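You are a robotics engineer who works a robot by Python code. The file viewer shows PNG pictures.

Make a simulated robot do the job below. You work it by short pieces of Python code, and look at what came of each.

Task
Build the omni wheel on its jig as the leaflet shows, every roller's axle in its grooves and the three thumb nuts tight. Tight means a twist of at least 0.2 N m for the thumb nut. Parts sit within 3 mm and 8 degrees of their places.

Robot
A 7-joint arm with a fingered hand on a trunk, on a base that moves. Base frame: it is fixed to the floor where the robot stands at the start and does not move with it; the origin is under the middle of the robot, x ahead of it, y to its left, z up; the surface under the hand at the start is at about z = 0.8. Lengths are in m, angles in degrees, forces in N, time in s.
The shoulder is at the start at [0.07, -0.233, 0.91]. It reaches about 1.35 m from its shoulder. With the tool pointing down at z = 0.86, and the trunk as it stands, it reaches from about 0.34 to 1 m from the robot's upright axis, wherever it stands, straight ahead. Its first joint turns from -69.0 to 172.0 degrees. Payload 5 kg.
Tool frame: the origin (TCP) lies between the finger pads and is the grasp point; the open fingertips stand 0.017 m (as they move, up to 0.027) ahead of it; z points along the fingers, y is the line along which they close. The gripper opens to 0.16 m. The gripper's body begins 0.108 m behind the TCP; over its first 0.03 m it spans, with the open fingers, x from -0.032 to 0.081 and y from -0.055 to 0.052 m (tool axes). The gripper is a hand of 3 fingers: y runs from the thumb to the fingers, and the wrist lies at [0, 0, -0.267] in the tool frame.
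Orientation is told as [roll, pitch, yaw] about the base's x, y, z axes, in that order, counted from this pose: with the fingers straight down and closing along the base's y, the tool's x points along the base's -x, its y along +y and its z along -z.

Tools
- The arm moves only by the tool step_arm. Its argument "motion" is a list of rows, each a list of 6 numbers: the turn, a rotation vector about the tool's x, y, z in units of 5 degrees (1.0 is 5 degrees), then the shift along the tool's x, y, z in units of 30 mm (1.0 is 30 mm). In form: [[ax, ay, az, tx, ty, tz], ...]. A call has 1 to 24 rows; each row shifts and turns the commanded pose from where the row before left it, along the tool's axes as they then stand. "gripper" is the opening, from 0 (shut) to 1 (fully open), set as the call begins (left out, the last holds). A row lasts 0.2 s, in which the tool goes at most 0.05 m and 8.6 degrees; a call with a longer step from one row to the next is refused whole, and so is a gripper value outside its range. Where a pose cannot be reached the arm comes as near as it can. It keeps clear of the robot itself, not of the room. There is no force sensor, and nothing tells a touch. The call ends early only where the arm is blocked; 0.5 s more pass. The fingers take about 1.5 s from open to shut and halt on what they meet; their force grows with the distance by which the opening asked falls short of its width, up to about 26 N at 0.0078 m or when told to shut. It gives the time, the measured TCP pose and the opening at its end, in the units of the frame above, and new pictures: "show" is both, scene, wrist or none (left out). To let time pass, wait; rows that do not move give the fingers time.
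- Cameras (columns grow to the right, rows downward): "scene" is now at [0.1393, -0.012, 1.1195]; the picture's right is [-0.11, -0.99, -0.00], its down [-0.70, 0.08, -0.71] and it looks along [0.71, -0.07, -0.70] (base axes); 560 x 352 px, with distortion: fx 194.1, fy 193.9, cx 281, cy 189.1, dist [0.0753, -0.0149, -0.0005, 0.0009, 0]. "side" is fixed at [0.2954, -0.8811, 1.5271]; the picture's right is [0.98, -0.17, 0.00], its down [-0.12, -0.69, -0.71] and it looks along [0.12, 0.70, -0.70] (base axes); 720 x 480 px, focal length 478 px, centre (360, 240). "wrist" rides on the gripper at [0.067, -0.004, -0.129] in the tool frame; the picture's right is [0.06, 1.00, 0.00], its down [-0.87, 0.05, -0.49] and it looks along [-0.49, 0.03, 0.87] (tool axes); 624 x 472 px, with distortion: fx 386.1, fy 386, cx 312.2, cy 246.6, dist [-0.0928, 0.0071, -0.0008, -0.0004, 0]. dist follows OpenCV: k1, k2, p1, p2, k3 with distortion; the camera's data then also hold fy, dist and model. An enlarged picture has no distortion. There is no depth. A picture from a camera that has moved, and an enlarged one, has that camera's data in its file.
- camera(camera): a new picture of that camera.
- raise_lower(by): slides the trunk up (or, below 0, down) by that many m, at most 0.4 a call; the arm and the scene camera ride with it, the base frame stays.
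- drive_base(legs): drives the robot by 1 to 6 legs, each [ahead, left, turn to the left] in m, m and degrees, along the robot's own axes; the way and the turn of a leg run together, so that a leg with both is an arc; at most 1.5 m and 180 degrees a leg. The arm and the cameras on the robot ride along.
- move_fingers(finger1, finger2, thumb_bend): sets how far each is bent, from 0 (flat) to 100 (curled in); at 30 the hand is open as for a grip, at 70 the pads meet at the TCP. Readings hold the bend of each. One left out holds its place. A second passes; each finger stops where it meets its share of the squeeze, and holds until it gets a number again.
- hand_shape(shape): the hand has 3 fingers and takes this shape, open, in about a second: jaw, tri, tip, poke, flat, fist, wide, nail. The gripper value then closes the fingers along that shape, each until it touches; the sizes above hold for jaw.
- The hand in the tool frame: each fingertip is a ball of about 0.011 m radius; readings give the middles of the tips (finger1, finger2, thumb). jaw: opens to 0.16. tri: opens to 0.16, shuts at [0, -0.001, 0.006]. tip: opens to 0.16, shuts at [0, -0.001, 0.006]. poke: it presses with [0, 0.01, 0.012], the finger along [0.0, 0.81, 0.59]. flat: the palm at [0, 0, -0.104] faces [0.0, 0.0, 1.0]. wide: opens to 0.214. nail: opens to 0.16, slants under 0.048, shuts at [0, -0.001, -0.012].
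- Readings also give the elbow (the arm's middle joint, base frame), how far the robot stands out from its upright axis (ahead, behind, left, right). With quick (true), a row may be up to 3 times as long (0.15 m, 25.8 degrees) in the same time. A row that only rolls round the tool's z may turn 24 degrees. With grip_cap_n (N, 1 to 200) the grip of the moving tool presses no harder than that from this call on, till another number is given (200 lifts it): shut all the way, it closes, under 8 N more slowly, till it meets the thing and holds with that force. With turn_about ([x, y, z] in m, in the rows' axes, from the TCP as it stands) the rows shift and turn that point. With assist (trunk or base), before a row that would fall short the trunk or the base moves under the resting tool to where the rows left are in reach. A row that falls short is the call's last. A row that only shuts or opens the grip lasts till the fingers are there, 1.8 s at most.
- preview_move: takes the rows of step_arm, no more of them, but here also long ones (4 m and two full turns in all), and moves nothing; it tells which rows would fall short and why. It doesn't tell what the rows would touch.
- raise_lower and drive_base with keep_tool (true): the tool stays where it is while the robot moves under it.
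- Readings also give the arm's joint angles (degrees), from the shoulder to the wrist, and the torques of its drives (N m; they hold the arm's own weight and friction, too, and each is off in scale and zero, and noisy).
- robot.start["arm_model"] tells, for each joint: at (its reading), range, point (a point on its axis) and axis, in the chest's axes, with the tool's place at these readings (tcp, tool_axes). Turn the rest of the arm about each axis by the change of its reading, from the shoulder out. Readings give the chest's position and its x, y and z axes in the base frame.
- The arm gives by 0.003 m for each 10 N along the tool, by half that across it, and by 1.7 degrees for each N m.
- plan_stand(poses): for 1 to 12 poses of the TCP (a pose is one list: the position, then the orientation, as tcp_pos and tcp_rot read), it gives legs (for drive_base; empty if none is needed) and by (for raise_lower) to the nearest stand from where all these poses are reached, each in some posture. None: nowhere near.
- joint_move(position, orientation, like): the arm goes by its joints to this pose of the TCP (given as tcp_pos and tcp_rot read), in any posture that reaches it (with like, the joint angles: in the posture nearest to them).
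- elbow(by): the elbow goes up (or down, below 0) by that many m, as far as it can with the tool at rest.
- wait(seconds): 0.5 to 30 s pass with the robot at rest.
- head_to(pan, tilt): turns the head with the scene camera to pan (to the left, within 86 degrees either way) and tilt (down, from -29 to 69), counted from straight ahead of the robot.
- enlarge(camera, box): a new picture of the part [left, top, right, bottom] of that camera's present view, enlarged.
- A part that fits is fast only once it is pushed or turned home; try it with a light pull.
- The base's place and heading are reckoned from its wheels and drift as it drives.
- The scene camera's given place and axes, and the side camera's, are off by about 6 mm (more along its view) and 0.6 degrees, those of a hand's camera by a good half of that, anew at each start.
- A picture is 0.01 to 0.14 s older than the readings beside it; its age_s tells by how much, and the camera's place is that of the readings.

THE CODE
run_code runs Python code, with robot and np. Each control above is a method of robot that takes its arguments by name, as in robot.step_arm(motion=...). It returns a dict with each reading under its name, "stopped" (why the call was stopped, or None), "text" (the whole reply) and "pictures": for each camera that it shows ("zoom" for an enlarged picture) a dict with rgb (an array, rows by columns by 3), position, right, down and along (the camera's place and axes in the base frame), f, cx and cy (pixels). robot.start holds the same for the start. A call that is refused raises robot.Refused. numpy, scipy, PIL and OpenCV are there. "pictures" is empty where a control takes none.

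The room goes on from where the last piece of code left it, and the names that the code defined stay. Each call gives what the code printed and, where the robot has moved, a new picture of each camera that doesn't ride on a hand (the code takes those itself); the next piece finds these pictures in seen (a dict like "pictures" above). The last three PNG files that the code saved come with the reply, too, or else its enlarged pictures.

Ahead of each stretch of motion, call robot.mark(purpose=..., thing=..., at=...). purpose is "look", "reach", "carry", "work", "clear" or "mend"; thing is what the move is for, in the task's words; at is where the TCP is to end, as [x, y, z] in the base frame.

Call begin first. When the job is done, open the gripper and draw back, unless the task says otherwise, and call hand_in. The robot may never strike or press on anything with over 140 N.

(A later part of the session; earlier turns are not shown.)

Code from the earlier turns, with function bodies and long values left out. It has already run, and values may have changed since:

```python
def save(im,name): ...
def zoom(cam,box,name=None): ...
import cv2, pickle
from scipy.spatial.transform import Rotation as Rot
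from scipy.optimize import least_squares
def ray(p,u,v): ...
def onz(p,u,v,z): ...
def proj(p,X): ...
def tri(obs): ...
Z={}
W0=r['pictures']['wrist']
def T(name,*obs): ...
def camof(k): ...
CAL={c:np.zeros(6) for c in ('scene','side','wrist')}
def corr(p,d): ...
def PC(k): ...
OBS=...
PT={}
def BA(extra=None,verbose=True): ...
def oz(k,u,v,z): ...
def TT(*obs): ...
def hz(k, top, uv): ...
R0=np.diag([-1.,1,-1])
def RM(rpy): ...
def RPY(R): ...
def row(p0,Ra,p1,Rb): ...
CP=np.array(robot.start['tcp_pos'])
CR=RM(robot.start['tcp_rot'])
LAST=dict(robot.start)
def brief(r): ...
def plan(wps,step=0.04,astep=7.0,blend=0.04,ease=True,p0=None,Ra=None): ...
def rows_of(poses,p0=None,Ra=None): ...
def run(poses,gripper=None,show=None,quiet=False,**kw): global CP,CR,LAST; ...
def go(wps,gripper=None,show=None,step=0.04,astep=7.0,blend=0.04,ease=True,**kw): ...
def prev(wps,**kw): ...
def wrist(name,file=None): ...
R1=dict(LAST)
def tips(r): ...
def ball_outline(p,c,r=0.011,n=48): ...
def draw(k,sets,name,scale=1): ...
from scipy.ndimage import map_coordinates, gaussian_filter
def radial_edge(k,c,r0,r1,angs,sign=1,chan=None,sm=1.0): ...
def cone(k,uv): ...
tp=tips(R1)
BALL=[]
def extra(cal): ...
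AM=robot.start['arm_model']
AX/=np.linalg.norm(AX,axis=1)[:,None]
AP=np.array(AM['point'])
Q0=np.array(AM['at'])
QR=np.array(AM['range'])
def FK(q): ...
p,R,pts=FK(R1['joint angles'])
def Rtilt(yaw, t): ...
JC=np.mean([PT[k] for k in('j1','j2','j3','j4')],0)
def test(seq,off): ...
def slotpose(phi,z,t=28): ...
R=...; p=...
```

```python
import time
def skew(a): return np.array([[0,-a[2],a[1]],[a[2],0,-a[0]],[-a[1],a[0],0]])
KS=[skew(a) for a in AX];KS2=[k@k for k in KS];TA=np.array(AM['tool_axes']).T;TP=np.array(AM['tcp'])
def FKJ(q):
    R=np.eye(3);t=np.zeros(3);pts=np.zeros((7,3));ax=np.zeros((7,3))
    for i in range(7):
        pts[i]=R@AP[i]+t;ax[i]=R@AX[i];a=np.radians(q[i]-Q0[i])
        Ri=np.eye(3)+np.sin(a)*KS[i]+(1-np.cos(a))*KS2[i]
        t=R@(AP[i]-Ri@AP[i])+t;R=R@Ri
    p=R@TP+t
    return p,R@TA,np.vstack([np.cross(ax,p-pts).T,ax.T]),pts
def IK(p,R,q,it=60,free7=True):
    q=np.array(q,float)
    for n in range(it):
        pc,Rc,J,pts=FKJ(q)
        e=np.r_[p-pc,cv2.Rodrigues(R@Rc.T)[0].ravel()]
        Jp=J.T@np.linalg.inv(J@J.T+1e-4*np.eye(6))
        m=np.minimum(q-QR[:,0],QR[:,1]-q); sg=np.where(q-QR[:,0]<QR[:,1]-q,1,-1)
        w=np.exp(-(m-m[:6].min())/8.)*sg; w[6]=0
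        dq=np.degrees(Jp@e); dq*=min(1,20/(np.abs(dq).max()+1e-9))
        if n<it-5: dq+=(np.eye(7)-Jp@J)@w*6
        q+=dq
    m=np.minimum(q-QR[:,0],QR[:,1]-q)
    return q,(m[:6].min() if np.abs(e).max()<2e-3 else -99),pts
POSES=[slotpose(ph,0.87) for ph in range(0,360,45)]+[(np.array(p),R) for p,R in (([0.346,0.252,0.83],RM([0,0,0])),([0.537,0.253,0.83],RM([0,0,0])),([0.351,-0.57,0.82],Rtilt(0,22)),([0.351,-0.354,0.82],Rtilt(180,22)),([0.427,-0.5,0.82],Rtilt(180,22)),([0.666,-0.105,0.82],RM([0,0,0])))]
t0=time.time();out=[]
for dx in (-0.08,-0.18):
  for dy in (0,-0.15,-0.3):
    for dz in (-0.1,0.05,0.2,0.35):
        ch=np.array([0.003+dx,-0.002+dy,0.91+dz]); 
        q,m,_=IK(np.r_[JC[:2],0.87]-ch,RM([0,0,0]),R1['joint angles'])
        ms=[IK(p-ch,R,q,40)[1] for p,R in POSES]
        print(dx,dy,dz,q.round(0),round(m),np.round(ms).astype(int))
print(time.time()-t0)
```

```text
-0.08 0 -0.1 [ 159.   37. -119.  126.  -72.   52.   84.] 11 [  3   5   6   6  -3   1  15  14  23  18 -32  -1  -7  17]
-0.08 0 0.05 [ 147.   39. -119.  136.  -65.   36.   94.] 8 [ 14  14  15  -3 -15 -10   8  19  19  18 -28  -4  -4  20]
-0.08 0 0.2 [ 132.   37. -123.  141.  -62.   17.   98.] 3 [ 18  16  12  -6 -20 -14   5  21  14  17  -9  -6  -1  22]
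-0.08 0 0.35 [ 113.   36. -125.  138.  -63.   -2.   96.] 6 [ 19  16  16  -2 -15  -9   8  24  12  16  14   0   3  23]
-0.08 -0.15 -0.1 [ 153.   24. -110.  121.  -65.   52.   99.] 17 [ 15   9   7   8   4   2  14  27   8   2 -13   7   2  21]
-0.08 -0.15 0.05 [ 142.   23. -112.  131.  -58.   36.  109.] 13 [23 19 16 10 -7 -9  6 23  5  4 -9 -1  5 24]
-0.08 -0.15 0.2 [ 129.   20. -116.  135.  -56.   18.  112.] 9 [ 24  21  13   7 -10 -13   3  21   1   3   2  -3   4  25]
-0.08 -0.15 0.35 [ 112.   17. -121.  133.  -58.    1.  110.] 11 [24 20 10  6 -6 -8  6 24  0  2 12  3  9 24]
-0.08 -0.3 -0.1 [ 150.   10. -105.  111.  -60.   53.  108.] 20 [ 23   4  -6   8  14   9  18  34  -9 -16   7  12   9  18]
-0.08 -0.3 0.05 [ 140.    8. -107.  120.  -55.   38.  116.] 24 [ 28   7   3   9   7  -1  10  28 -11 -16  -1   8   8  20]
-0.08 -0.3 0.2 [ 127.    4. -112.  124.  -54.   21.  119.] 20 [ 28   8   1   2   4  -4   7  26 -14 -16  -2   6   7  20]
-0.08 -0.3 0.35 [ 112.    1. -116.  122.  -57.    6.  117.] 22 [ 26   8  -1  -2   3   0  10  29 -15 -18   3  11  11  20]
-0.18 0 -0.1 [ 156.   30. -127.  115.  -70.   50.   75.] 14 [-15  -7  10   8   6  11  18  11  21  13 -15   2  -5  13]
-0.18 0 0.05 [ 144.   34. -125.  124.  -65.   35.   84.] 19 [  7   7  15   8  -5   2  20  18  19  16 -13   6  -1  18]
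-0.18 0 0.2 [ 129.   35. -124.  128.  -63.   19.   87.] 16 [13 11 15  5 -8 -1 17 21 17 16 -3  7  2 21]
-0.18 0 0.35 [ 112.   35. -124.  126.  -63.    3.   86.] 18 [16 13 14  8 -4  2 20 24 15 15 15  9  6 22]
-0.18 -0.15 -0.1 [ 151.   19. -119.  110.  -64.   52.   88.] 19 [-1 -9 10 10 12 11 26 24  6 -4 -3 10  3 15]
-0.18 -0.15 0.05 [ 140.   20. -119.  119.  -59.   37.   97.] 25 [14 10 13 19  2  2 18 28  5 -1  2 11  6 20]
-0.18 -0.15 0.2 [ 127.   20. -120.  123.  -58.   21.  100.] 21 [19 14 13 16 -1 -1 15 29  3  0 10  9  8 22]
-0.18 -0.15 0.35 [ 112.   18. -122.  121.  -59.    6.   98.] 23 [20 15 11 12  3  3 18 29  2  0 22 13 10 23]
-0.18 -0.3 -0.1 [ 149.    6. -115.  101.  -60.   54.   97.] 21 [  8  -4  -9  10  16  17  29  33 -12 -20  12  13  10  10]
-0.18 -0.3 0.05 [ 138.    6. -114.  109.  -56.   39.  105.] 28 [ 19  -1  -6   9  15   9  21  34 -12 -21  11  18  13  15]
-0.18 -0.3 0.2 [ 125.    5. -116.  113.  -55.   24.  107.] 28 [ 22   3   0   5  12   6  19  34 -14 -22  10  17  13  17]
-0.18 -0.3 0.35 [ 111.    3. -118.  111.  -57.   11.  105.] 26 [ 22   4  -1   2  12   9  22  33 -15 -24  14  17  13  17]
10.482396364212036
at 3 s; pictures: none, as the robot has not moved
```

```python
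t0=time.time();out=[]
for hd in (0,-15):
 Rh=Rot.from_euler('z',hd,degrees=True).as_matrix()
 for dx in (-0.2,-0.28):
  for dy in (0.05,-0.05):
    for dz in (0.25,0.4,0.55):
        ch=np.array([0.003+dx,-0.002+dy,0.91+dz]); 
        q,m,pts=IK(Rh.T@(np.r_[JC[:2],0.87]-ch),Rh.T@RM([0,0,0]),R1['joint angles'])
        ms=[IK(Rh.T@(p-ch),Rh.T@R,q,40)[1] for p,R in POSES]
        print(hd,dx,dy,dz,q.round(0),round(m),np.round(ms).astype(int),min(np.round(ms)))
print(time.time()-t0)
```

```text
0 -0.2 0.05 0.25 [ 124.   40. -126.  126.  -65.   13.   80.] 18 [12 10 13  5 -6  3 22 19 21 20  1  6  3 20] -6.0
0 -0.2 0.05 0.4 [ 107.   40. -124.  122.  -64.   -1.   77.] 20 [15 11 12 10  0  8 26 23 19 19 18  8  8 22] 0.0
0 -0.2 0.05 0.55 [  89.   40. -121.  114.  -61.  -12.   71.] 23 [17 13 11  9 12 18 35 26 19 19 33 12 15 25] 9.0
0 -0.2 -0.05 0.25 [ 122.   30. -123.  124.  -61.   15.   90.] 20 [15 12 16 11 -4  1 19 24 12 11  8 10  5 21] -4.0
0 -0.2 -0.05 0.4 [ 106.   29. -123.  120.  -61.    0.   87.] 23 [17 13 14 14  3  6 23 26 11 10 22 11  9 23] 3.0
0 -0.2 -0.05 0.55 [  90.   29. -121.  112.  -60.  -11.   80.] 24 [19 13 12 11 14 17 32 28 11  9 35 12 14 25] 9.0
0 -0.28 0.05 0.25 [ 122.   37. -127.  115.  -65.   16.   73.] 19 [ 8  7 11 15  4 13 27 19 21 17  8  7  5 19] 4.0
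0 -0.28 0.05 0.4 [ 106.   37. -124.  111.  -63.    4.   71.] 21 [12  9 11 13  9 17 31 22 20 17 20 10 10 21] 9.0
0 -0.28 0.05 0.55 [  90.   37. -120.  103.  -60.   -7.   65.] 24 [14 10 11 12 20 26 37 25 20 15 32 14 16 24] 10.0
0 -0.28 -0.05 0.25 [ 120.   27. -124.  113.  -62.   18.   82.] 22 [10  8 13 17  6 11 29 23 12  7 13 10  7 20] 6.0
0 -0.28 -0.05 0.4 [ 106.   27. -123.  110.  -61.    5.   79.] 23 [14 10 12 14 11 16 33 25 11  7 24 11 10 21] 7.0
0 -0.28 -0.05 0.55 [  90.   27. -121.  102.  -60.   -6.   73.] 24 [15 10 11 13 22 25 38 27 11  4 34 13 15 23] 4.0
-15 -0.2 0.05 0.25 [ 121.   22. -122.  117.  -60.   17.   77.] 24 [13 12 15 13  2 10 29 23  8  4 16 12 10 22] 2.0
-15 -0.2 0.05 0.4 [ 106.   22. -122.  114.  -60.    4.   74.] 24 [15 13 14 16  7 15 33 25  6  3 23 13 13 22] 3.0
-15 -0.2 0.05 0.55 [  90.   21. -121.  106.  -60.   -8.   67.] 24 [15 11 11 12 18 24 36 26  7  2 30 14 16 23] 2.0
-15 -0.2 -0.05 0.25 [ 121.   13. -120.  116.  -57.   18.   85.] 27 [16  8  7 14  4  9 27 27 -2 -7 20 15 12 19] -7.0
-15 -0.2 -0.05 0.4 [ 106.   12. -121.  112.  -59.    5.   83.] 25 [17  8  6 10 10 13 31 28 -2 -8 26 14 13 19] -8.0
-15 -0.2 -0.05 0.55 [  91.   11. -121.  104.  -59.   -6.   76.] 25 [ 17   7   5  10  20  23  37  28  -2 -10  32  14  15  17] -10.0
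-15 -0.28 0.05 0.25 [ 119.   18. -123.  106.  -60.   21.   70.] 24 [ 5  8 13 20 12 20 32 20  7 -1 18 13 11 19] -1.0
-15 -0.28 0.05 0.4 [ 105.   18. -122.  103.  -60.    8.   68.] 24 [ 9  9 12 17 17 24 33 22  6 -2 24 13 13 18] -2.0
-15 -0.28 0.05 0.55 [  90.   18. -121.   95.  -59.   -2.   61.] 25 [ 9  7 10 14 26 33 36 24  6 -5 30 15 17 13] -5.0
-15 -0.28 -0.05 0.25 [ 119.   10. -121.  104.  -58.   22.   78.] 26 [  8   2   6  15  14  19  34  24  -2 -14  22  14  12  11] -14.0
-15 -0.28 -0.05 0.4 [ 105.    9. -121.  101.  -59.   10.   75.] 25 [ 10   3   5  12  19  23  35  25  -3 -16  27  14  14  10] -16.0
-15 -0.28 -0.05 0.55 [  90.    9. -120.   93.  -59.   -1.   69.] 25 [ 10   2   4  12  25  32  37  26  -3 -22  32  14  16   3] -22.0
10.816438913345337
at 3 s; pictures: none, as the robot has not moved
```

```python
POS2=[slotpose(ph,z) for ph in range(0,360,30) for z in (0.93,)]+POSES[8:]
for dx,dy,dz in ((0,0,0.6),(-0.1,0,0.55),(-0.16,0,0.5),(-0.2,0,0.5),(-0.2,0,0.58),(-0.24,0,0.5),(-0.24,0,0.58)):
        ch=np.array([0.003+dx,-0.002+dy,0.91+dz]); 
        q,m,pts=IK(np.r_[JC[:2],0.87]-ch,RM([0,0,0]),R1['joint angles'])
        ms=[IK(p-ch,R,q,40)[1] for p,R in POS2]
        print(dx,dy,dz,q.round(0),round(m),np.round(ms).astype(int),min(np.round(ms)),'elbow',pts[3]+ch)
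```

```text
0 0 0.6 [  79.   36. -123.  130.  -63.  -32.   89.] 14 [ 21  17  14  12   7  -2 -28  -2   4  12  21  25  10  15  35   8  14  26] -28.0 elbow [ 0.5289 -0.5397  1.4019]
-0.1 0 0.55 [  88.   36. -123.  125.  -62.  -20.   84.] 19 [19 16 14 12 10  4 -2  0  7 18 28 24 13 15 37 10 13 25] -2.0 elbow [ 0.4413 -0.5385  1.4267]
-0.16 0 0.5 [  95.   35. -123.  121.  -62.  -11.   82.] 22 [18 14 13 13 12  6  0  2 10 21 28 23 14 15 30 10 12 24] -0.0 elbow [ 0.3857 -0.5327  1.4332]
-0.2 0 0.5 [  95.   35. -122.  116.  -61.   -9.   78.] 23 [17 13 12 12 12 10  4  6 14 26 28 22 15 14 30 11 12 24] 4.0 elbow [ 0.3498 -0.5259  1.4365]
-0.2 0 0.58 [  86.   34. -120.  111.  -60.  -14.   74.] 24 [18 14 12 12 11 10 10 11 19 31 30 23 15 14 36 13 16 25] 10.0 elbow [ 0.35   -0.5227  1.4431]
-0.24 0 0.5 [  95.   34. -122.  111.  -61.   -6.   75.] 23 [15 12 11 12 12 12  8 10 19 31 28 22 15 13 29 12 13 24] 8.0 elbow [ 0.3153 -0.5165  1.4386]
-0.24 0 0.58 [  87.   33. -120.  106.  -60.  -11.   71.] 24 [16 13 12 12 11 12 14 15 24 36 30 23 16 12 35 13 16 25] 11.0 elbow [ 0.3165 -0.5122  1.4467]
at 3 s; pictures: none, as the robot has not moved
```

```python
HC=np.mean([PT[k] for k in('s1','s2','s3')],0);print(HC)
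r=go([([HC[0],HC[1]-0.001,0.853],[0,0,24.4])],step=0.03)
R2=dict(LAST)
wrist('w2','a.png')
Z['w2_hub']=zoom('wrist',[200,100,430,380],'b.png')
for k in ['ht','s1','s2','s3']: print(k,proj(PC('w2_hub'),PT[k]))
```

```text
[ 0.7831 -0.0291  0.8701]
t 3.7 stop None tcp [0.782, -0.0294, 0.8554] [-0.1, 0.3, 24.5] | cmd [ 0.7831 -0.0301  0.853 ] [ 0.   0.  24.4] w 0.0914 bend [47.0, 47.0, 47.0]
  tips [[0.0154, 0.0561, 0.0056], [-0.0153, 0.056, 0.0057], [-0.0003, -0.0582, 0.005]] q [137.3, 13.4, -127.3, 93.2, -64.2, 44.0, 49.9] tq [45.77, 2.12, 15.57, -12.39, 0.14, -0.34, -0.01] chest z 0.9095 elbow [0.4607, -0.3327, 1.2981]
ht [[296.722  217.7024]]
s1 [[433.1487 185.7861]]
s2 [[288.9336 357.9918]]
s3 [[167.4945 169.5878]]
at 4 s; pictures: scene, side, a.png, b.png
```

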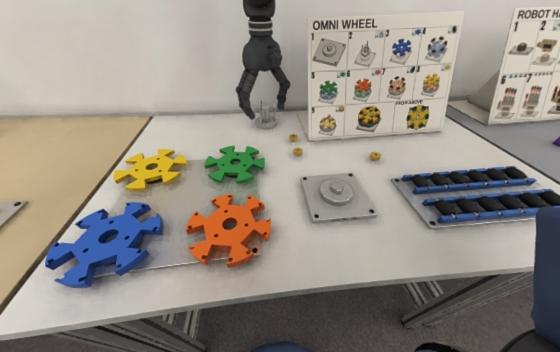

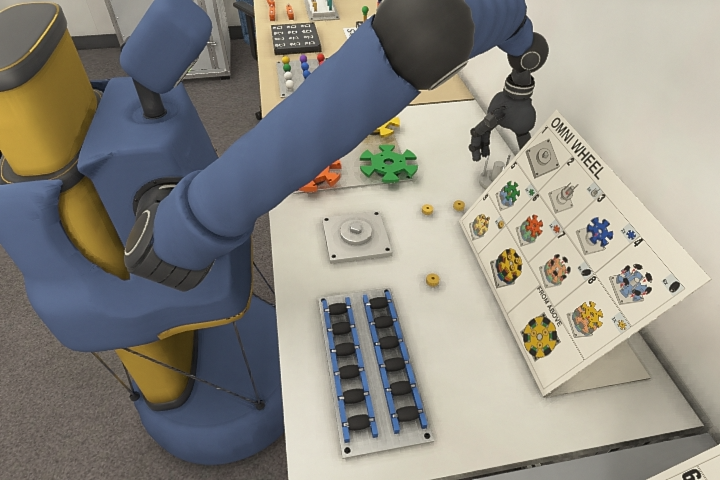

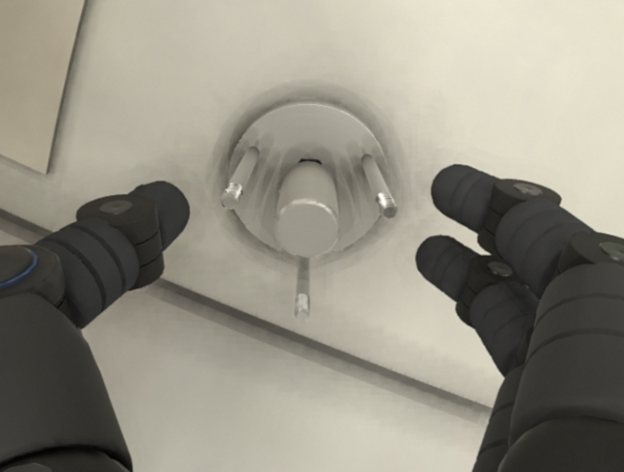

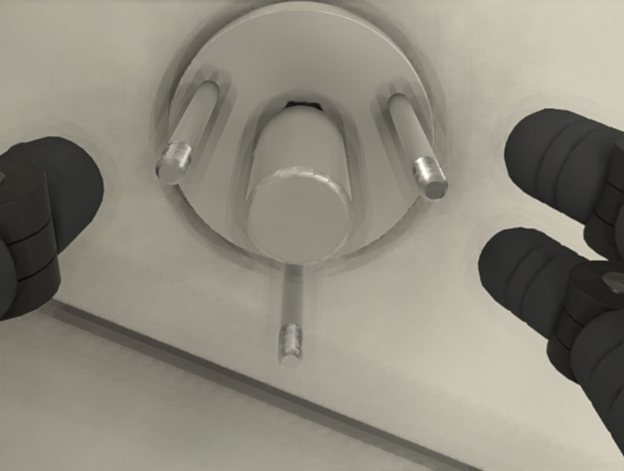

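```python
OBS['ht'][1].append(('w2_hub',298,221));OBS['s1'][1].append(('w2_hub',435,189.5));OBS['s2'][1].append(('w2_hub',290.5,360));OBS['s3'][1].append(('w2_hub',169,174))
BA(extra,verbose=False)
HC=np.mean([PT[k] for k in('s1','s2','s3')],0);print(HC,PT['n1'])
zt=HC[2]-0.0672;print('table',zt)
def err(): return np.array(LAST['tcp_pos'])-CP
tgt=np.array([HC[0]+0.0004,HC[1]-0.001,zt+0.0165])
r=go([(tgt-err(),[0,0,24.4])],step=0.015)
print(tgt)
Z['scene3']=zoom('scene',[235,85,305,135],'b.png')
wrist('w3','a.png');R3=dict(LAST)
```

```text
cost 12.81029005957604 100
scene [-0.1837  0.3637  0.0883] [-4.2317 -1.2804 -6.0314] +- [0.1379 0.1444 0.1315] [2.0299 1.9442 1.6563]
side [-0.4357  0.1866 -0.1576] [ 2.3123 -0.6211  3.8127] +- [0.1401 0.1415 0.1599] [3.1398 3.0517 3.2891]
wrist [-0.3119  0.262  -0.1213] [1.0032 3.2322 1.6525] +- [0.0681 0.0639 0.1524] [0.3263 0.3203 0.7124]
[ 0.7828 -0.0291  0.8717] [ 0.6659 -0.1052  0.8167]
table 0.8045478830342266
t 5.0 stop None tcp [0.7842, -0.0301, 0.8202] [-0.1, 0.2, 24.5] | cmd [ 0.7843 -0.0308  0.8186] [ 0.   0.  24.4] w 0.0914 bend [47.0, 47.0, 47.0]
  tips [[0.0154, 0.0561, 0.0056], [-0.0153, 0.056, 0.0057], [-0.0003, -0.0582, 0.005]] q [135.1, 13.9, -127.6, 94.6, -62.4, 41.2, 51.5] tq [46.74, 2.34, 16.38, -11.91, -0.08, -0.58, -0.03] chest z 0.9102 elbow [0.4764, -0.3386, 1.2856]
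[ 0.7832 -0.0301  0.821 ]
at 5 s; pictures: scene, side, b.png, a.png
```

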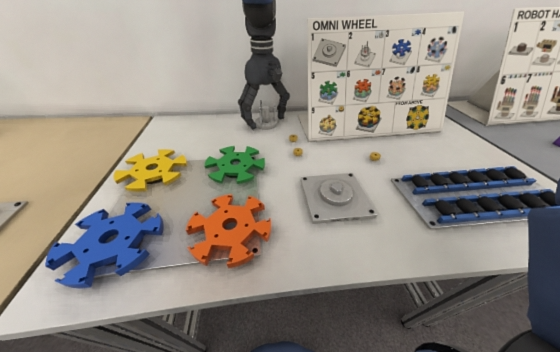

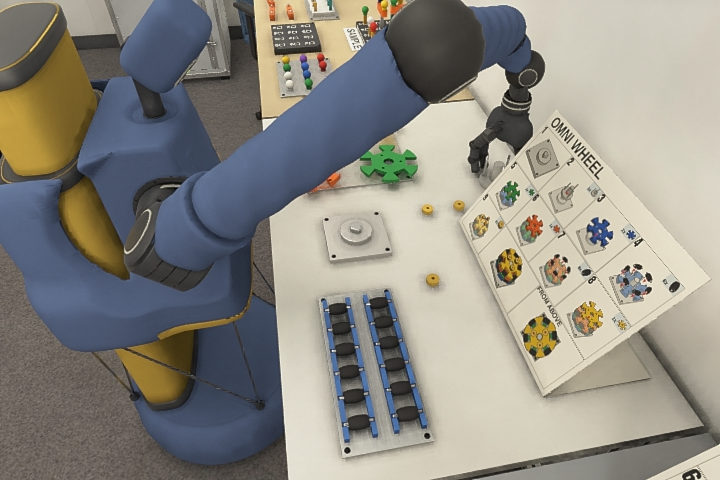

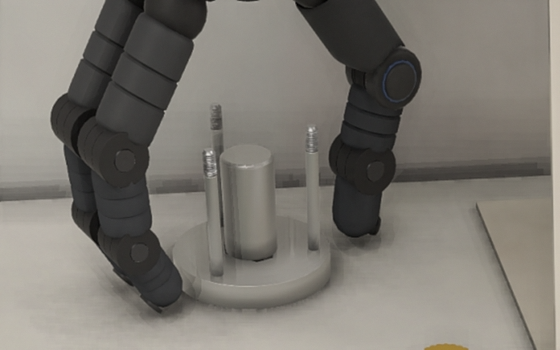

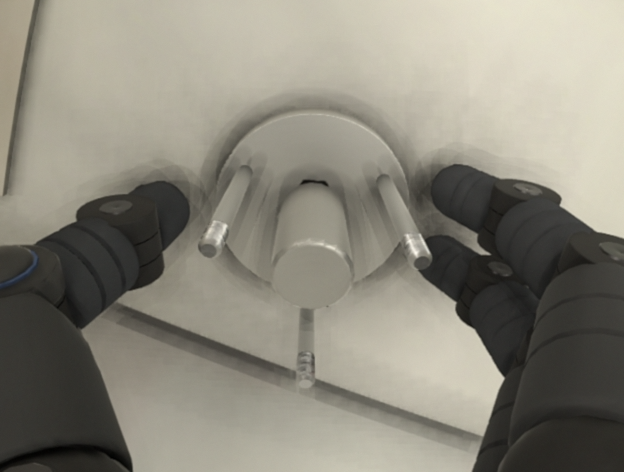

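```python
Z['w3_hub']=zoom('wrist',[180,100,450,400],'a.png')
for k in ['ht','s1','s2','s3']: print(k,proj(PC('w3_hub'),PT[k]))
def circ(c,r,n=60,R=np.eye(3),a0=0,a1=360):
    t=np.radians(np.linspace(a0,a1,n,endpoint=False)); return np.array(c)+np.c_[r*np.cos(t),r*np.sin(t),0*t]@R.T
p=PC('w3_hub')
draw('w3_hub',[proj(p,circ([HC[0],HC[1],zt+0.0103],0.0375)),proj(p,np.array([PT[k] for k in ['ht','s1','s2','s3']])),proj(p,circ(PT['ht'],0.0122,30))],'b.png',1.5)
```

```text
ht [[305.0289 279.1823]]
s1 [[476.5791 253.3715]]
s2 [[296.0544 442.9091]]
s3 [[144.814  235.5993]]
at 5 s; pictures: a.png, b.png
```

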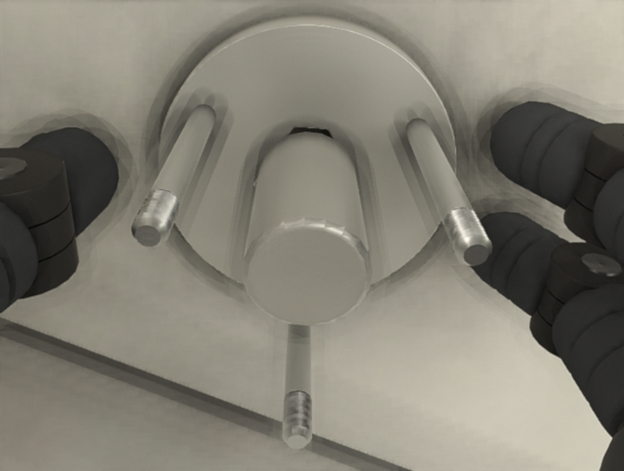

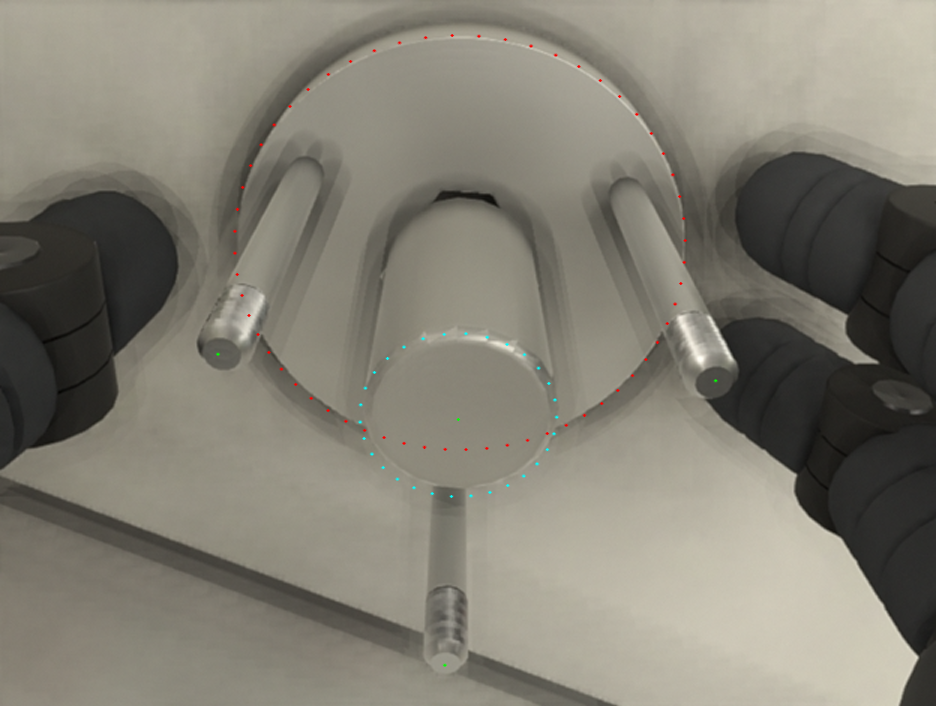

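```python
OBS['ht'][1].append(('w3_hub',307,277));OBS['s1'][1].append(('w3_hub',475,254));OBS['s2'][1].append(('w3_hub',297,441.5));OBS['s3'][1].append(('w3_hub',147.5,235.5))
BA(extra,verbose=False);print(PT['s1'],PT['n1'])
def grip(g,show=None,n=1,**kw):
    global LAST
    a=dict(motion=[[0]*6]*n,gripper=float(g),**kw)
    if show: a['show']=show
    r=robot.step_arm(**a);LAST=r;brief(r);return r
r=grip(0)
Z['w4_hub']=zoom('wrist',[180,100,450,400],'a.png')
Z['scene4']=zoom('scene',[235,85,305,135],'b.png')
```

```text
cost 14.739338085899174 108
scene [-0.1934  0.3697  0.0917] [-4.4544 -0.6907 -6.4269] +- [0.1374 0.1427 0.129 ] [1.9869 1.8113 1.588 ]
side [-0.44    0.1821 -0.1455] [ 2.0826 -0.2068  2.6717] +- [0.1396 0.1392 0.1577] [3.0787 3.0067 2.9817]
wrist [-0.3122  0.2871 -0.1136] [0.8995 3.2478 1.6885] +- [0.0607 0.0592 0.1459] [0.3151 0.3083 0.7093]
[ 0.7588 -0.0117  0.8711] [ 0.666  -0.1052  0.816 ]
t 6.9 stop None tcp [0.7842, -0.0302, 0.8205] [-0.2, 0.2, 24.5] | cmd [ 0.7843 -0.0308  0.8186] [ 0.   0.  24.4] w 0.0655 bend [53.0, 54.0, 54.0]
  tips [[0.0146, 0.0446, 0.0065], [-0.0155, 0.0425, 0.0058], [0.0004, -0.0438, 0.0046]] q [135.1, 13.8, -127.6, 94.6, -62.5, 41.2, 51.5] tq [46.05, 0.41, 15.75, -11.81, 0.02, -0.18, -0.07] chest z 0.9103 elbow [0.4759, -0.3366, 1.2864]
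at 7 s; pictures: scene, side, a.png, b.png
```

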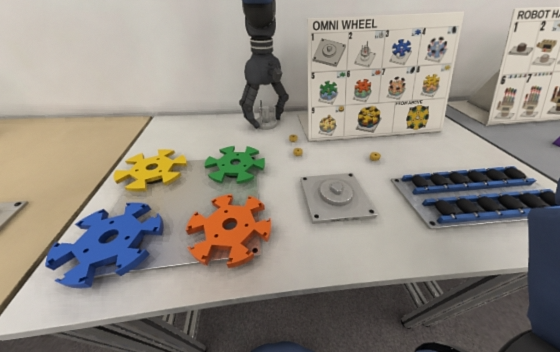

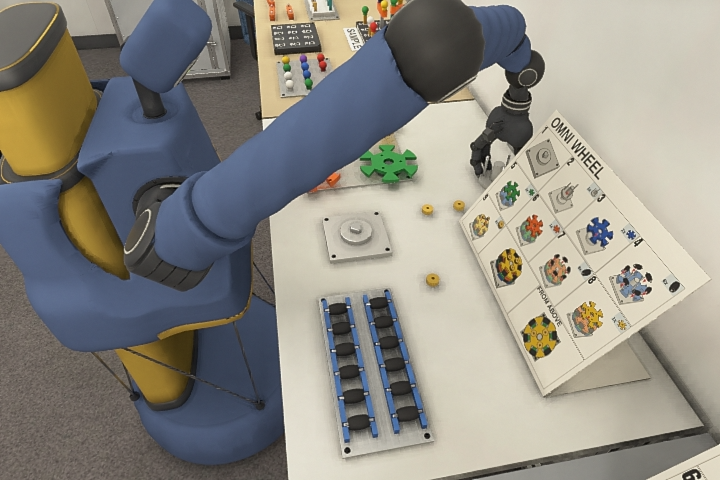

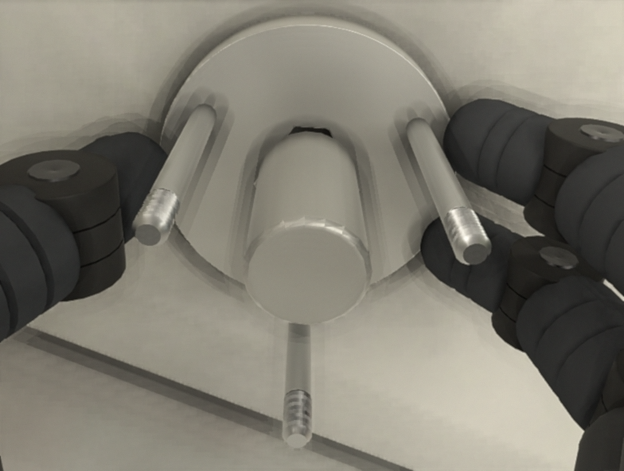

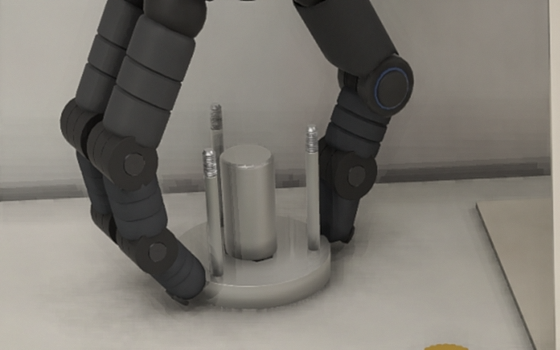

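```python
robot.mark(purpose='carry',thing='hub',at=[0.418,-0.16,0.842])
def sync(r):
    global CP,CR,LAST
    LAST=r;CP=np.array(r['tcp_pos']);CR=RM(r['tcp_rot']);brief(r)
r=robot.raise_lower(by=0.15);sync(r)
Z['w5_hub']=zoom('wrist',[180,100,450,400],'a.png')
```

```text
t 9.3 stop None tcp [0.7857, -0.0306, 0.9714] [0.0, 0.2, 24.5] | cmd [ 0.7857 -0.0306  0.9714] [-0.   0.2 24.5] w 0.0549 bend [57.0, 57.0, 56.0]
  tips [[0.0147, 0.0386, 0.0061], [-0.0146, 0.0365, 0.0058], [-0.0002, -0.0376, 0.0042]] q [135.3, 13.9, -127.6, 94.6, -62.5, 41.4, 51.5] tq [49.43, 1.47, 16.31, -12.74, -0.02, -0.12, 0.14] chest z 1.0573 elbow [0.475, -0.3371, 1.4329]
at 9 s; pictures: scene, side, a.png
```

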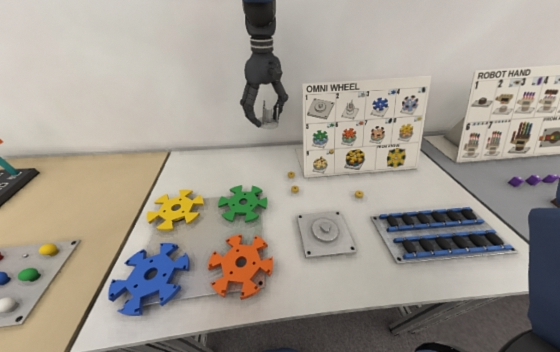

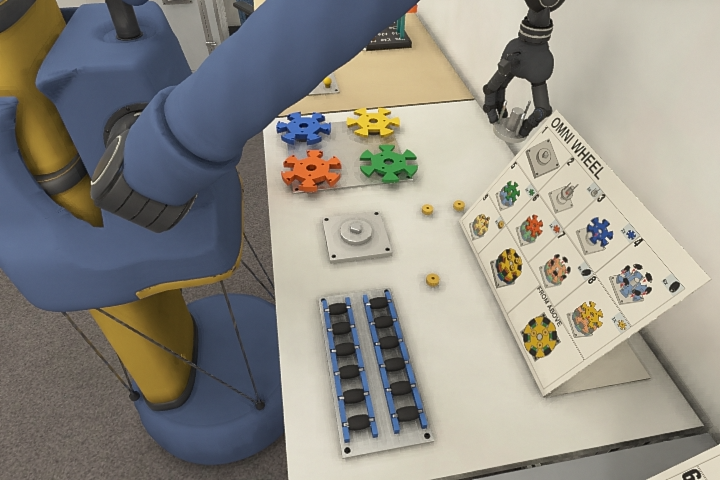

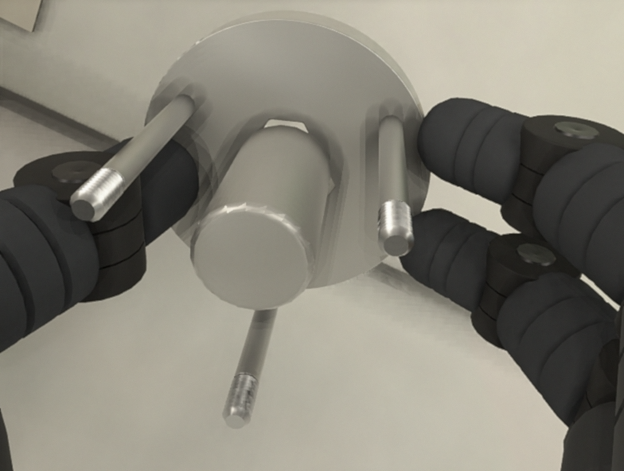

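```python
Z['scene5']=zoom('scene',[235,85,305,135],'b.png')
Z['side5']=zoom('side',[470,85,560,160],'c.png')
Z['w5b_hub']=zoom('wrist',[150,90,450,400],'a.png')
```

```text
at 9 s; pictures: b.png, c.png, a.png
```

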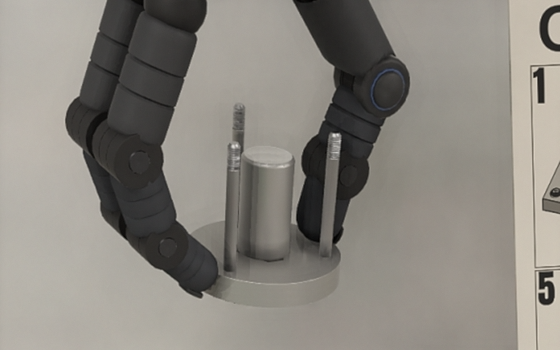

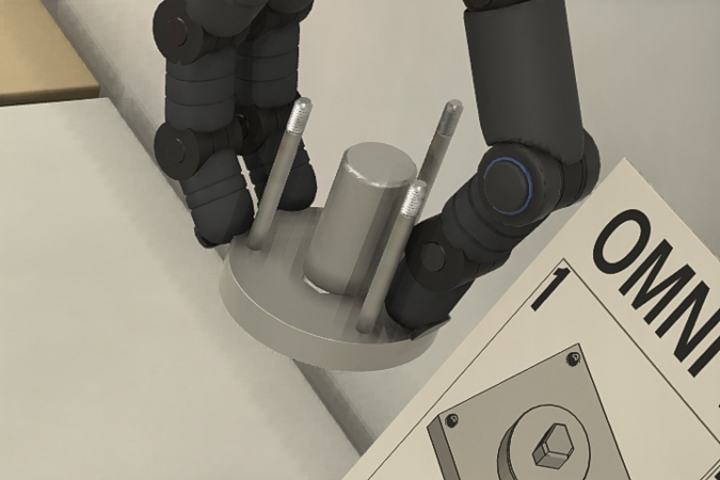

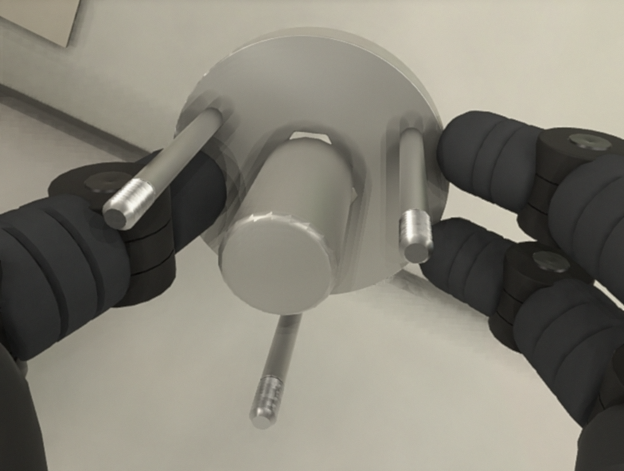

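```python
r=robot.wait(seconds=1.5);brief(r)
Z['w6_hub']=zoom('wrist',[150,90,450,400],'a.png')
a=cv2.cvtColor(Z['w5b_hub']['rgb'],cv2.COLOR_RGB2GRAY);b=cv2.cvtColor(Z['w6_hub']['rgb'],cv2.COLOR_RGB2GRAY)
pts=np.float32([[116,219],[418,253],[263,421],[310,136],[277,220],[205,200],[445,150]]).reshape(-1,1,2)
n,st,e=cv2.calcOpticalFlowPyrLK(a,b,pts,None,winSize=(25,25));print((n-pts).reshape(-1,2))
Z['side6']=zoom('side',[505,125,535,147],'b.png')
Z['scene6']=zoom('scene',[245,108,290,133],'c.png')
```

```text
t 10.8 stop None tcp [0.7854, -0.0305, 0.9718] [0.0, 0.2, 24.5] | cmd [ 0.7857 -0.0306  0.9714] [-0.   0.2 24.5] w 0.0549 bend [57.0, 57.0, 56.0]
  tips [[0.0147, 0.0386, 0.0061], [-0.0146, 0.0365, 0.0058], [-0.0002, -0.0376, 0.0042]] q [135.3, 13.9, -127.6, 94.6, -62.5, 41.4, 51.5] tq [48.31, 0.61, 16.64, -12.48, -0.16, -0.3, -0.04] chest z 1.0574 elbow [0.475, -0.3371, 1.4329]
[[ 0.2147 -0.1643]
 [-0.0913 -0.0617]
 [ 0.0179  0.1858]
 [ 0.0831  0.0222]
 [-0.1692 -0.0096]
 [-4.5061 -3.8382]
 [ 0.2163 -1.8343]]
at 11 s; pictures: scene, side, a.png, b.png, c.png
```

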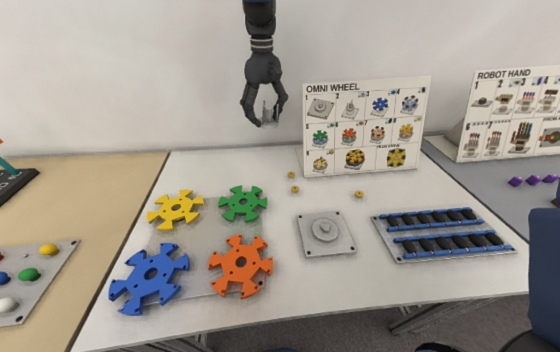

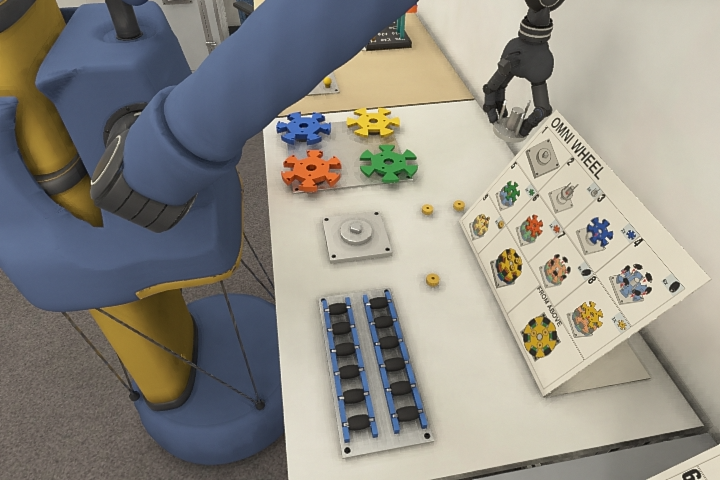

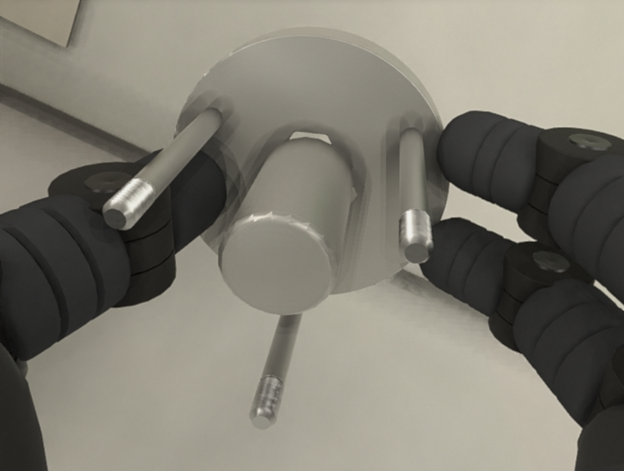

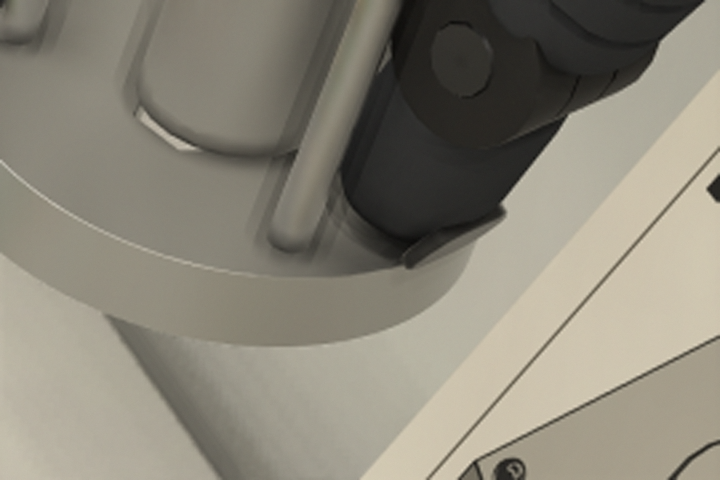

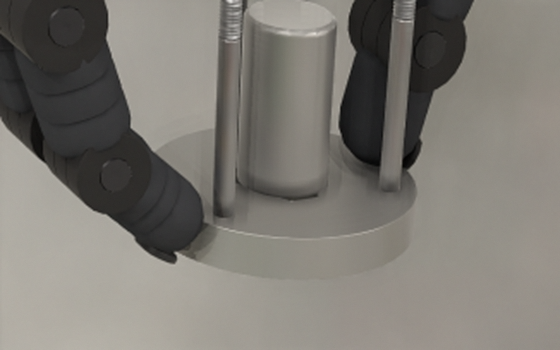

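```python
def toolcam(k,r):
    """calibrated wrist picture k, expressed in the tool frame"""
    p=dict(Z[k]); 
    p['position'],p['right'],p['down'],p['along']=WC
    return corr(p,CAL['wrist'])
# nominal wrist camera in the tool frame, averaged over the readings so far
acc=[]
for k,r in (('w1',R1),('w2',R2),('w3',R3)):
    R=RM(r['tcp_rot']);p=Z[k];acc.append([R.T@(p['position']-r['tcp_pos']),R.T@p['right'],R.T@p['down'],R.T@p['along']])
acc=np.array(acc);WC=acc.mean(0);print(WC,acc.std(0).max(1))
def pnp(p,model,uv,x0):
    def f(x): return (proj(p,model@Rot.from_rotvec(x[:3]).as_matrix().T+x[3:])-uv).ravel()
    s=least_squares(f,x0);return s.x,np.abs(s.fun).max()
HS=0.0672
hubm=np.array([[0.03*np.cos(a),0.03*np.sin(a),HS] for a in np.radians([120,0,240])]+[[0,0,HS-0.0126]])
ps=np.array([PT[k] for k in('s1','s2','s3')]);print('stud r',np.linalg.norm(ps-ps.mean(0),axis=1),PT['ht']-ps.mean(0))
draw('w6_hub',[],'a.png',2)
```

```text
[[ 0.0678 -0.004  -0.1295]
 [ 0.0628  0.998   0.002 ]
 [-0.8683  0.0556 -0.493 ]
 [-0.4921  0.0292  0.8701]] [0.0006 0.0014 0.0015 0.0014]
stud r [0.0298 0.0298 0.0298] [ 0.0002 -0.0001 -0.0126]
at 11 s; pictures: a.png
```

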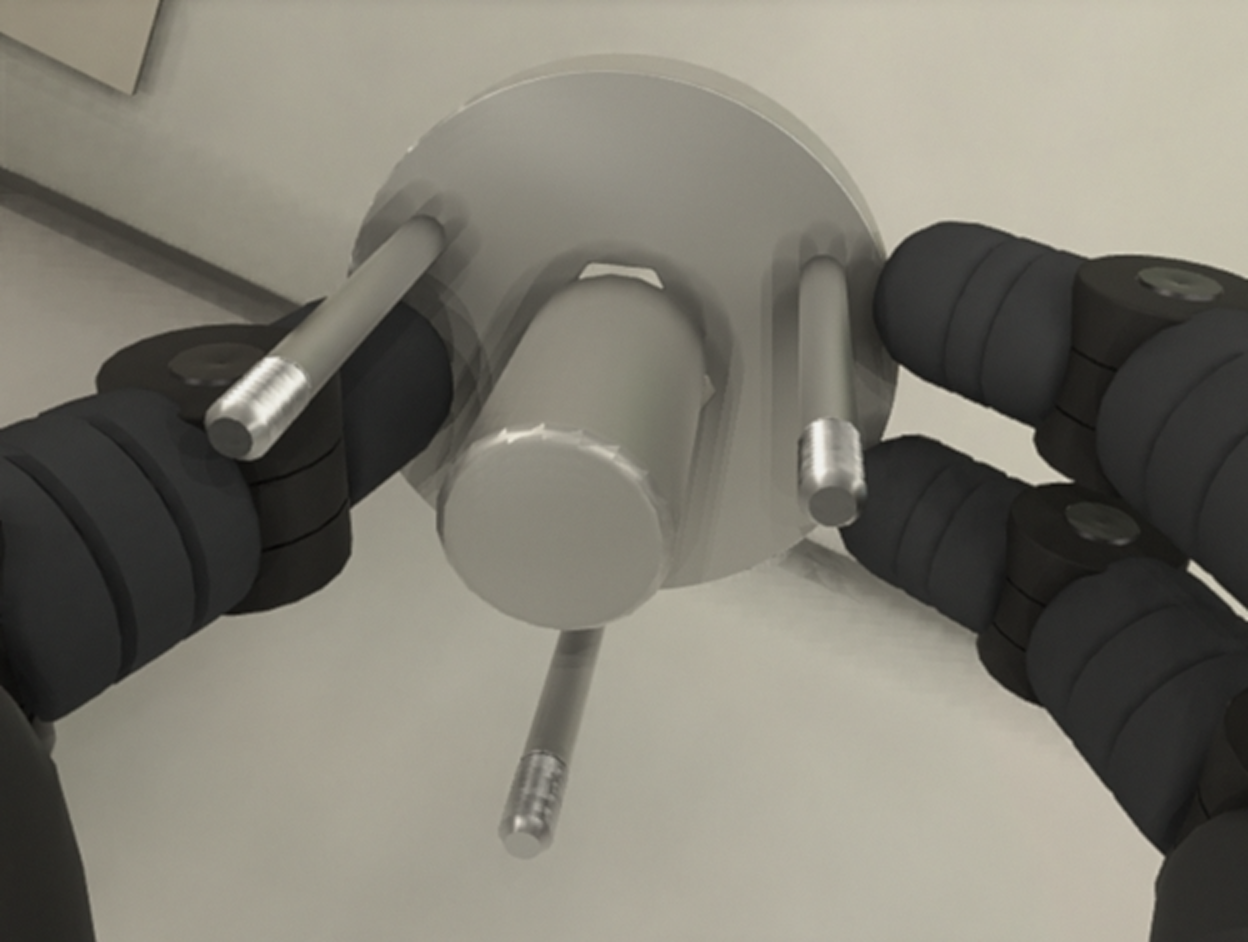

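```python
WLOG=[(R1,Z['w1']),(R2,Z['w2']),(R3,Z['w3']),(robot.start,W0),(dict(LAST),Z['w6_hub'])]
def updWC():
    global WC
    acc=[]
    for r,p in WLOG:
        R=RM(r['tcp_rot']);acc.append([R.T@(p['position']-r['tcp_pos']),R.T@p['right'],R.T@p['down'],R.T@p['along']])
    acc=np.array(acc);WC=acc.mean(0);return acc
print(updWC()[:,0],WC)
def tcp_from_cam(p):
    M=np.stack([p['right'],p['down'],p['along']],1);Mc=WC[1:].T
    U,_,Vt=np.linalg.svd(M@Mc.T);R=U@Vt
    return p['position']-R@WC[0],R
def circ_res(p,c,n,r,uv):
    out=[]
    for u,v in uv:
        o,d=ray(p,u,v);X=o+d*((c-o)@n)/(d@n);out.append((np.linalg.norm(X-c)-r)*p['f']/np.linalg.norm(X-o))
    return np.array(out)
h2=lambda l:(np.array(l,float)+.5)/2-.5
p=toolcam('w6_hub',None)
uv=h2([(832,505),(524,843),(230,436),(553,537)]);rim=h2([(620,72),(540,77),(470,105),(410,150),(700,83),(780,127),(850,205),(897,390),(740,574),(680,586),(420,490)])
hubm=np.array([[0.0298*np.cos(a),0.0298*np.sin(a),HS] for a in np.radians([120,0,240])]+[[0,0,HS-0.0126]])
def f(x):
    R=R0@Rot.from_rotvec(x[:3]).as_matrix();t=x[3:6]
    return np.r_[(proj(p,hubm@R.T+t)-uv).ravel(),circ_res(p,t+R[:,2]*0.0103,R[:,2],x[6],rim)]
s=least_squares(f,[0,0,0,0,0,0.02,0.037]);print(np.degrees(s.x[:3]),s.x[3:],s.fun.round(1))
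HUB_R=R0@Rot.from_rotvec(s.x[:3]).as_matrix();HUB_t=s.x[3:6].copy()
r=robot.raise_lower(by=0.4,keep_tool=True);print(r['text']);sync(r)
Z['w7_hub']=zoom('wrist',[150,90,450,400],'a.png');WLOG.append((dict(LAST),Z['w7_hub']))
```

```text
[[ 0.0685 -0.0039 -0.1302]
 [ 0.0679 -0.004  -0.1287]
 [ 0.0669 -0.004  -0.1297]
 [ 0.0675 -0.0048 -0.1307]
 [ 0.0673 -0.0037 -0.1295]] [[ 0.0676 -0.0041 -0.1297]
 [ 0.0623  0.9981  0.0019]
 [-0.8685  0.0551 -0.4926]
 [-0.4917  0.0291  0.8703]]
[6.6253 0.1061 0.1111] [ 0.0014 -0.0034  0.0203  0.0372] [-0.  -0.2 -0.2 -0.1  0.   0.  -0.4  0.3 -0.4  0.5  0.1  0.7  1.4 -0.2 -2.5  0.5  1.3 -0.3 -0.9]
time_s: 17.3
tcp_pos: [0.7845, -0.0307, 0.9703]
tcp_rot: [0.0, 0.2, 24.5]
grip_width: 0.0549
shape: jaw
bend: [57.0, 57.0, 56.0]
fingertips: [[0.0147, 0.0386, 0.0061], [-0.0146, 0.0365, 0.0058], [-0.0002, -0.0376, 0.0042]]
joint angles: [107.7, 11.5, -135.0, 95.1, -47.8, 13.7, 57.2]
joint torques: [56.24, 1.2, 17.63, -3.38, -0.07, -0.18, -0.05]
elbow: [0.6098, -0.3185, 1.6008]
trunk travel left (down, up): [-0.85, 0.09]
robot x, y, heading: [-0.0016, 0.0019, 0.1]
stands out: [0.836, 0.28, 0.28, 0.413]
chest position: [0.008, -0.003, 1.4589]
chest axes: [[1.0, 0.0, -0.0055], [0.0, 1.0, 0.0023], [0.0055, -0.0023, 1.0]]
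head pan, tilt: [-6.1, 44.5]
t 17.3 stop None tcp [0.7845, -0.0307, 0.9703] [0.0, 0.2, 24.5] | cmd [ 0.7845 -0.0307  0.9703] [-0.   0.2 24.5] w 0.0549 bend [57.0, 57.0, 56.0]
  tips [[0.0147, 0.0386, 0.0061], [-0.0146, 0.0365, 0.0058], [-0.0002, -0.0376, 0.0042]] q [107.7, 11.5, -135.0, 95.1, -47.8, 13.7, 57.2] tq [56.24, 1.2, 17.63, -3.38, -0.07, -0.18, -0.05] chest z 1.4589 elbow [0.6098, -0.3185, 1.6008]
at 17 s; pictures: scene, side, a.png
```

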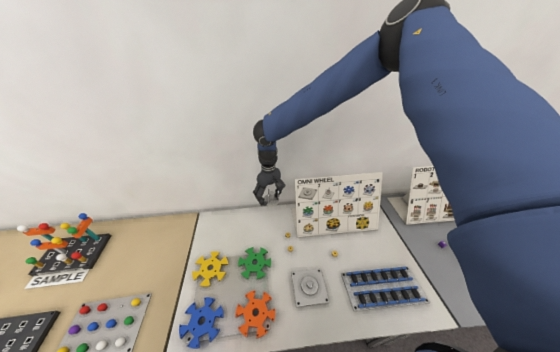

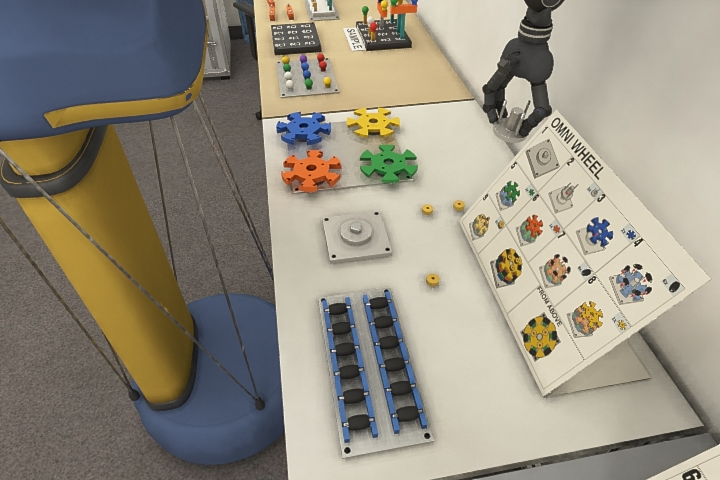

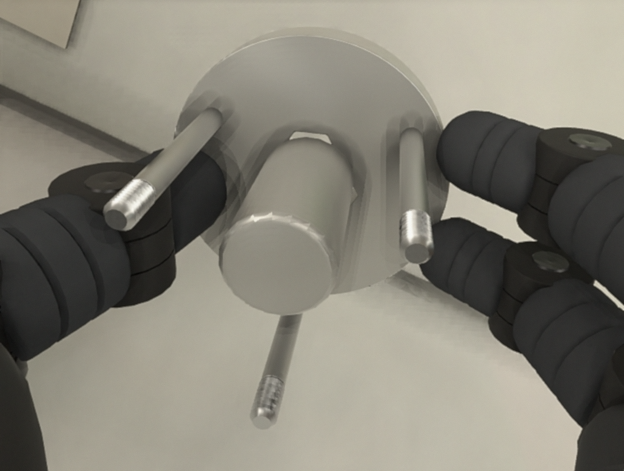

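```python
for k in ('w3_hub','w4_hub','w5b_hub','w6_hub','w7_hub'): print(k,Z[k]['position'],Z[k]['along'],Z[k]['right'])
JC=np.mean([PT[k] for k in('j1','j2','j3','j4')],0)
d=(PT['j2']-PT['j1']+PT['j3']-PT['j4']);e=(PT['j1']-PT['j4']+PT['j2']-PT['j3']);JY=(np.degrees(np.arctan2(d[1],d[0]))+np.degrees(np.arctan2(e[1],e[0]))-90)/2;print(JC,JY)
def Rz(a): return Rot.from_euler('z',a,degrees=True).as_matrix()
def tool_for(obj_p,obj_R,t,Rr):
    R=obj_R@Rr.T;return np.array(obj_p)-R@t,R
p1,Rb=tool_for([JC[0],JC[1],0.875],Rz(JY),HUB_t,HUB_R);print(p1,RPY(Rb))
wp=[([0.62,-0.06,0.955],RM([-3,0,14])),(p1+[0,0,0.03],Rb),(p1,Rb)]
prev(wp+[(p1-[0,0,0.055],Rb)],step=0.03,blend=0.08)
```

```text
w3_hub [ 0.7253 -0.0611  0.9501] [ 0.4327  0.229  -0.872 ] [-0.4706  0.8823 -0.0018]
w4_hub [ 0.7264 -0.0599  0.9502] [ 0.4349  0.2272 -0.8713] [-0.4693  0.883  -0.0041]
w5b_hub [ 0.7266 -0.0618  1.1007] [ 0.4332  0.2283 -0.8719] [-0.4707  0.8822 -0.0028]
w6_hub [ 0.7264 -0.0617  1.1011] [ 0.4333  0.2282 -0.8719] [-0.4707  0.8823 -0.003 ]
w7_hub [ 0.7249 -0.0626  1.1005] [ 0.4327  0.2303 -0.8716] [-0.4705  0.8824 -0.0004]
[ 0.4193 -0.1593  0.8144] 0.2994177957912214
[ 0.4206 -0.1536  0.8948] [-6.6252 -0.1122  0.1947]
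17 every row is in reach
fingertips at the last pose, as now bent (base frame): [[0.406, -0.116, 0.828], [0.436, -0.117, 0.828], [0.421, -0.192, 0.839]]
at 17 s; pictures: scene, side
```

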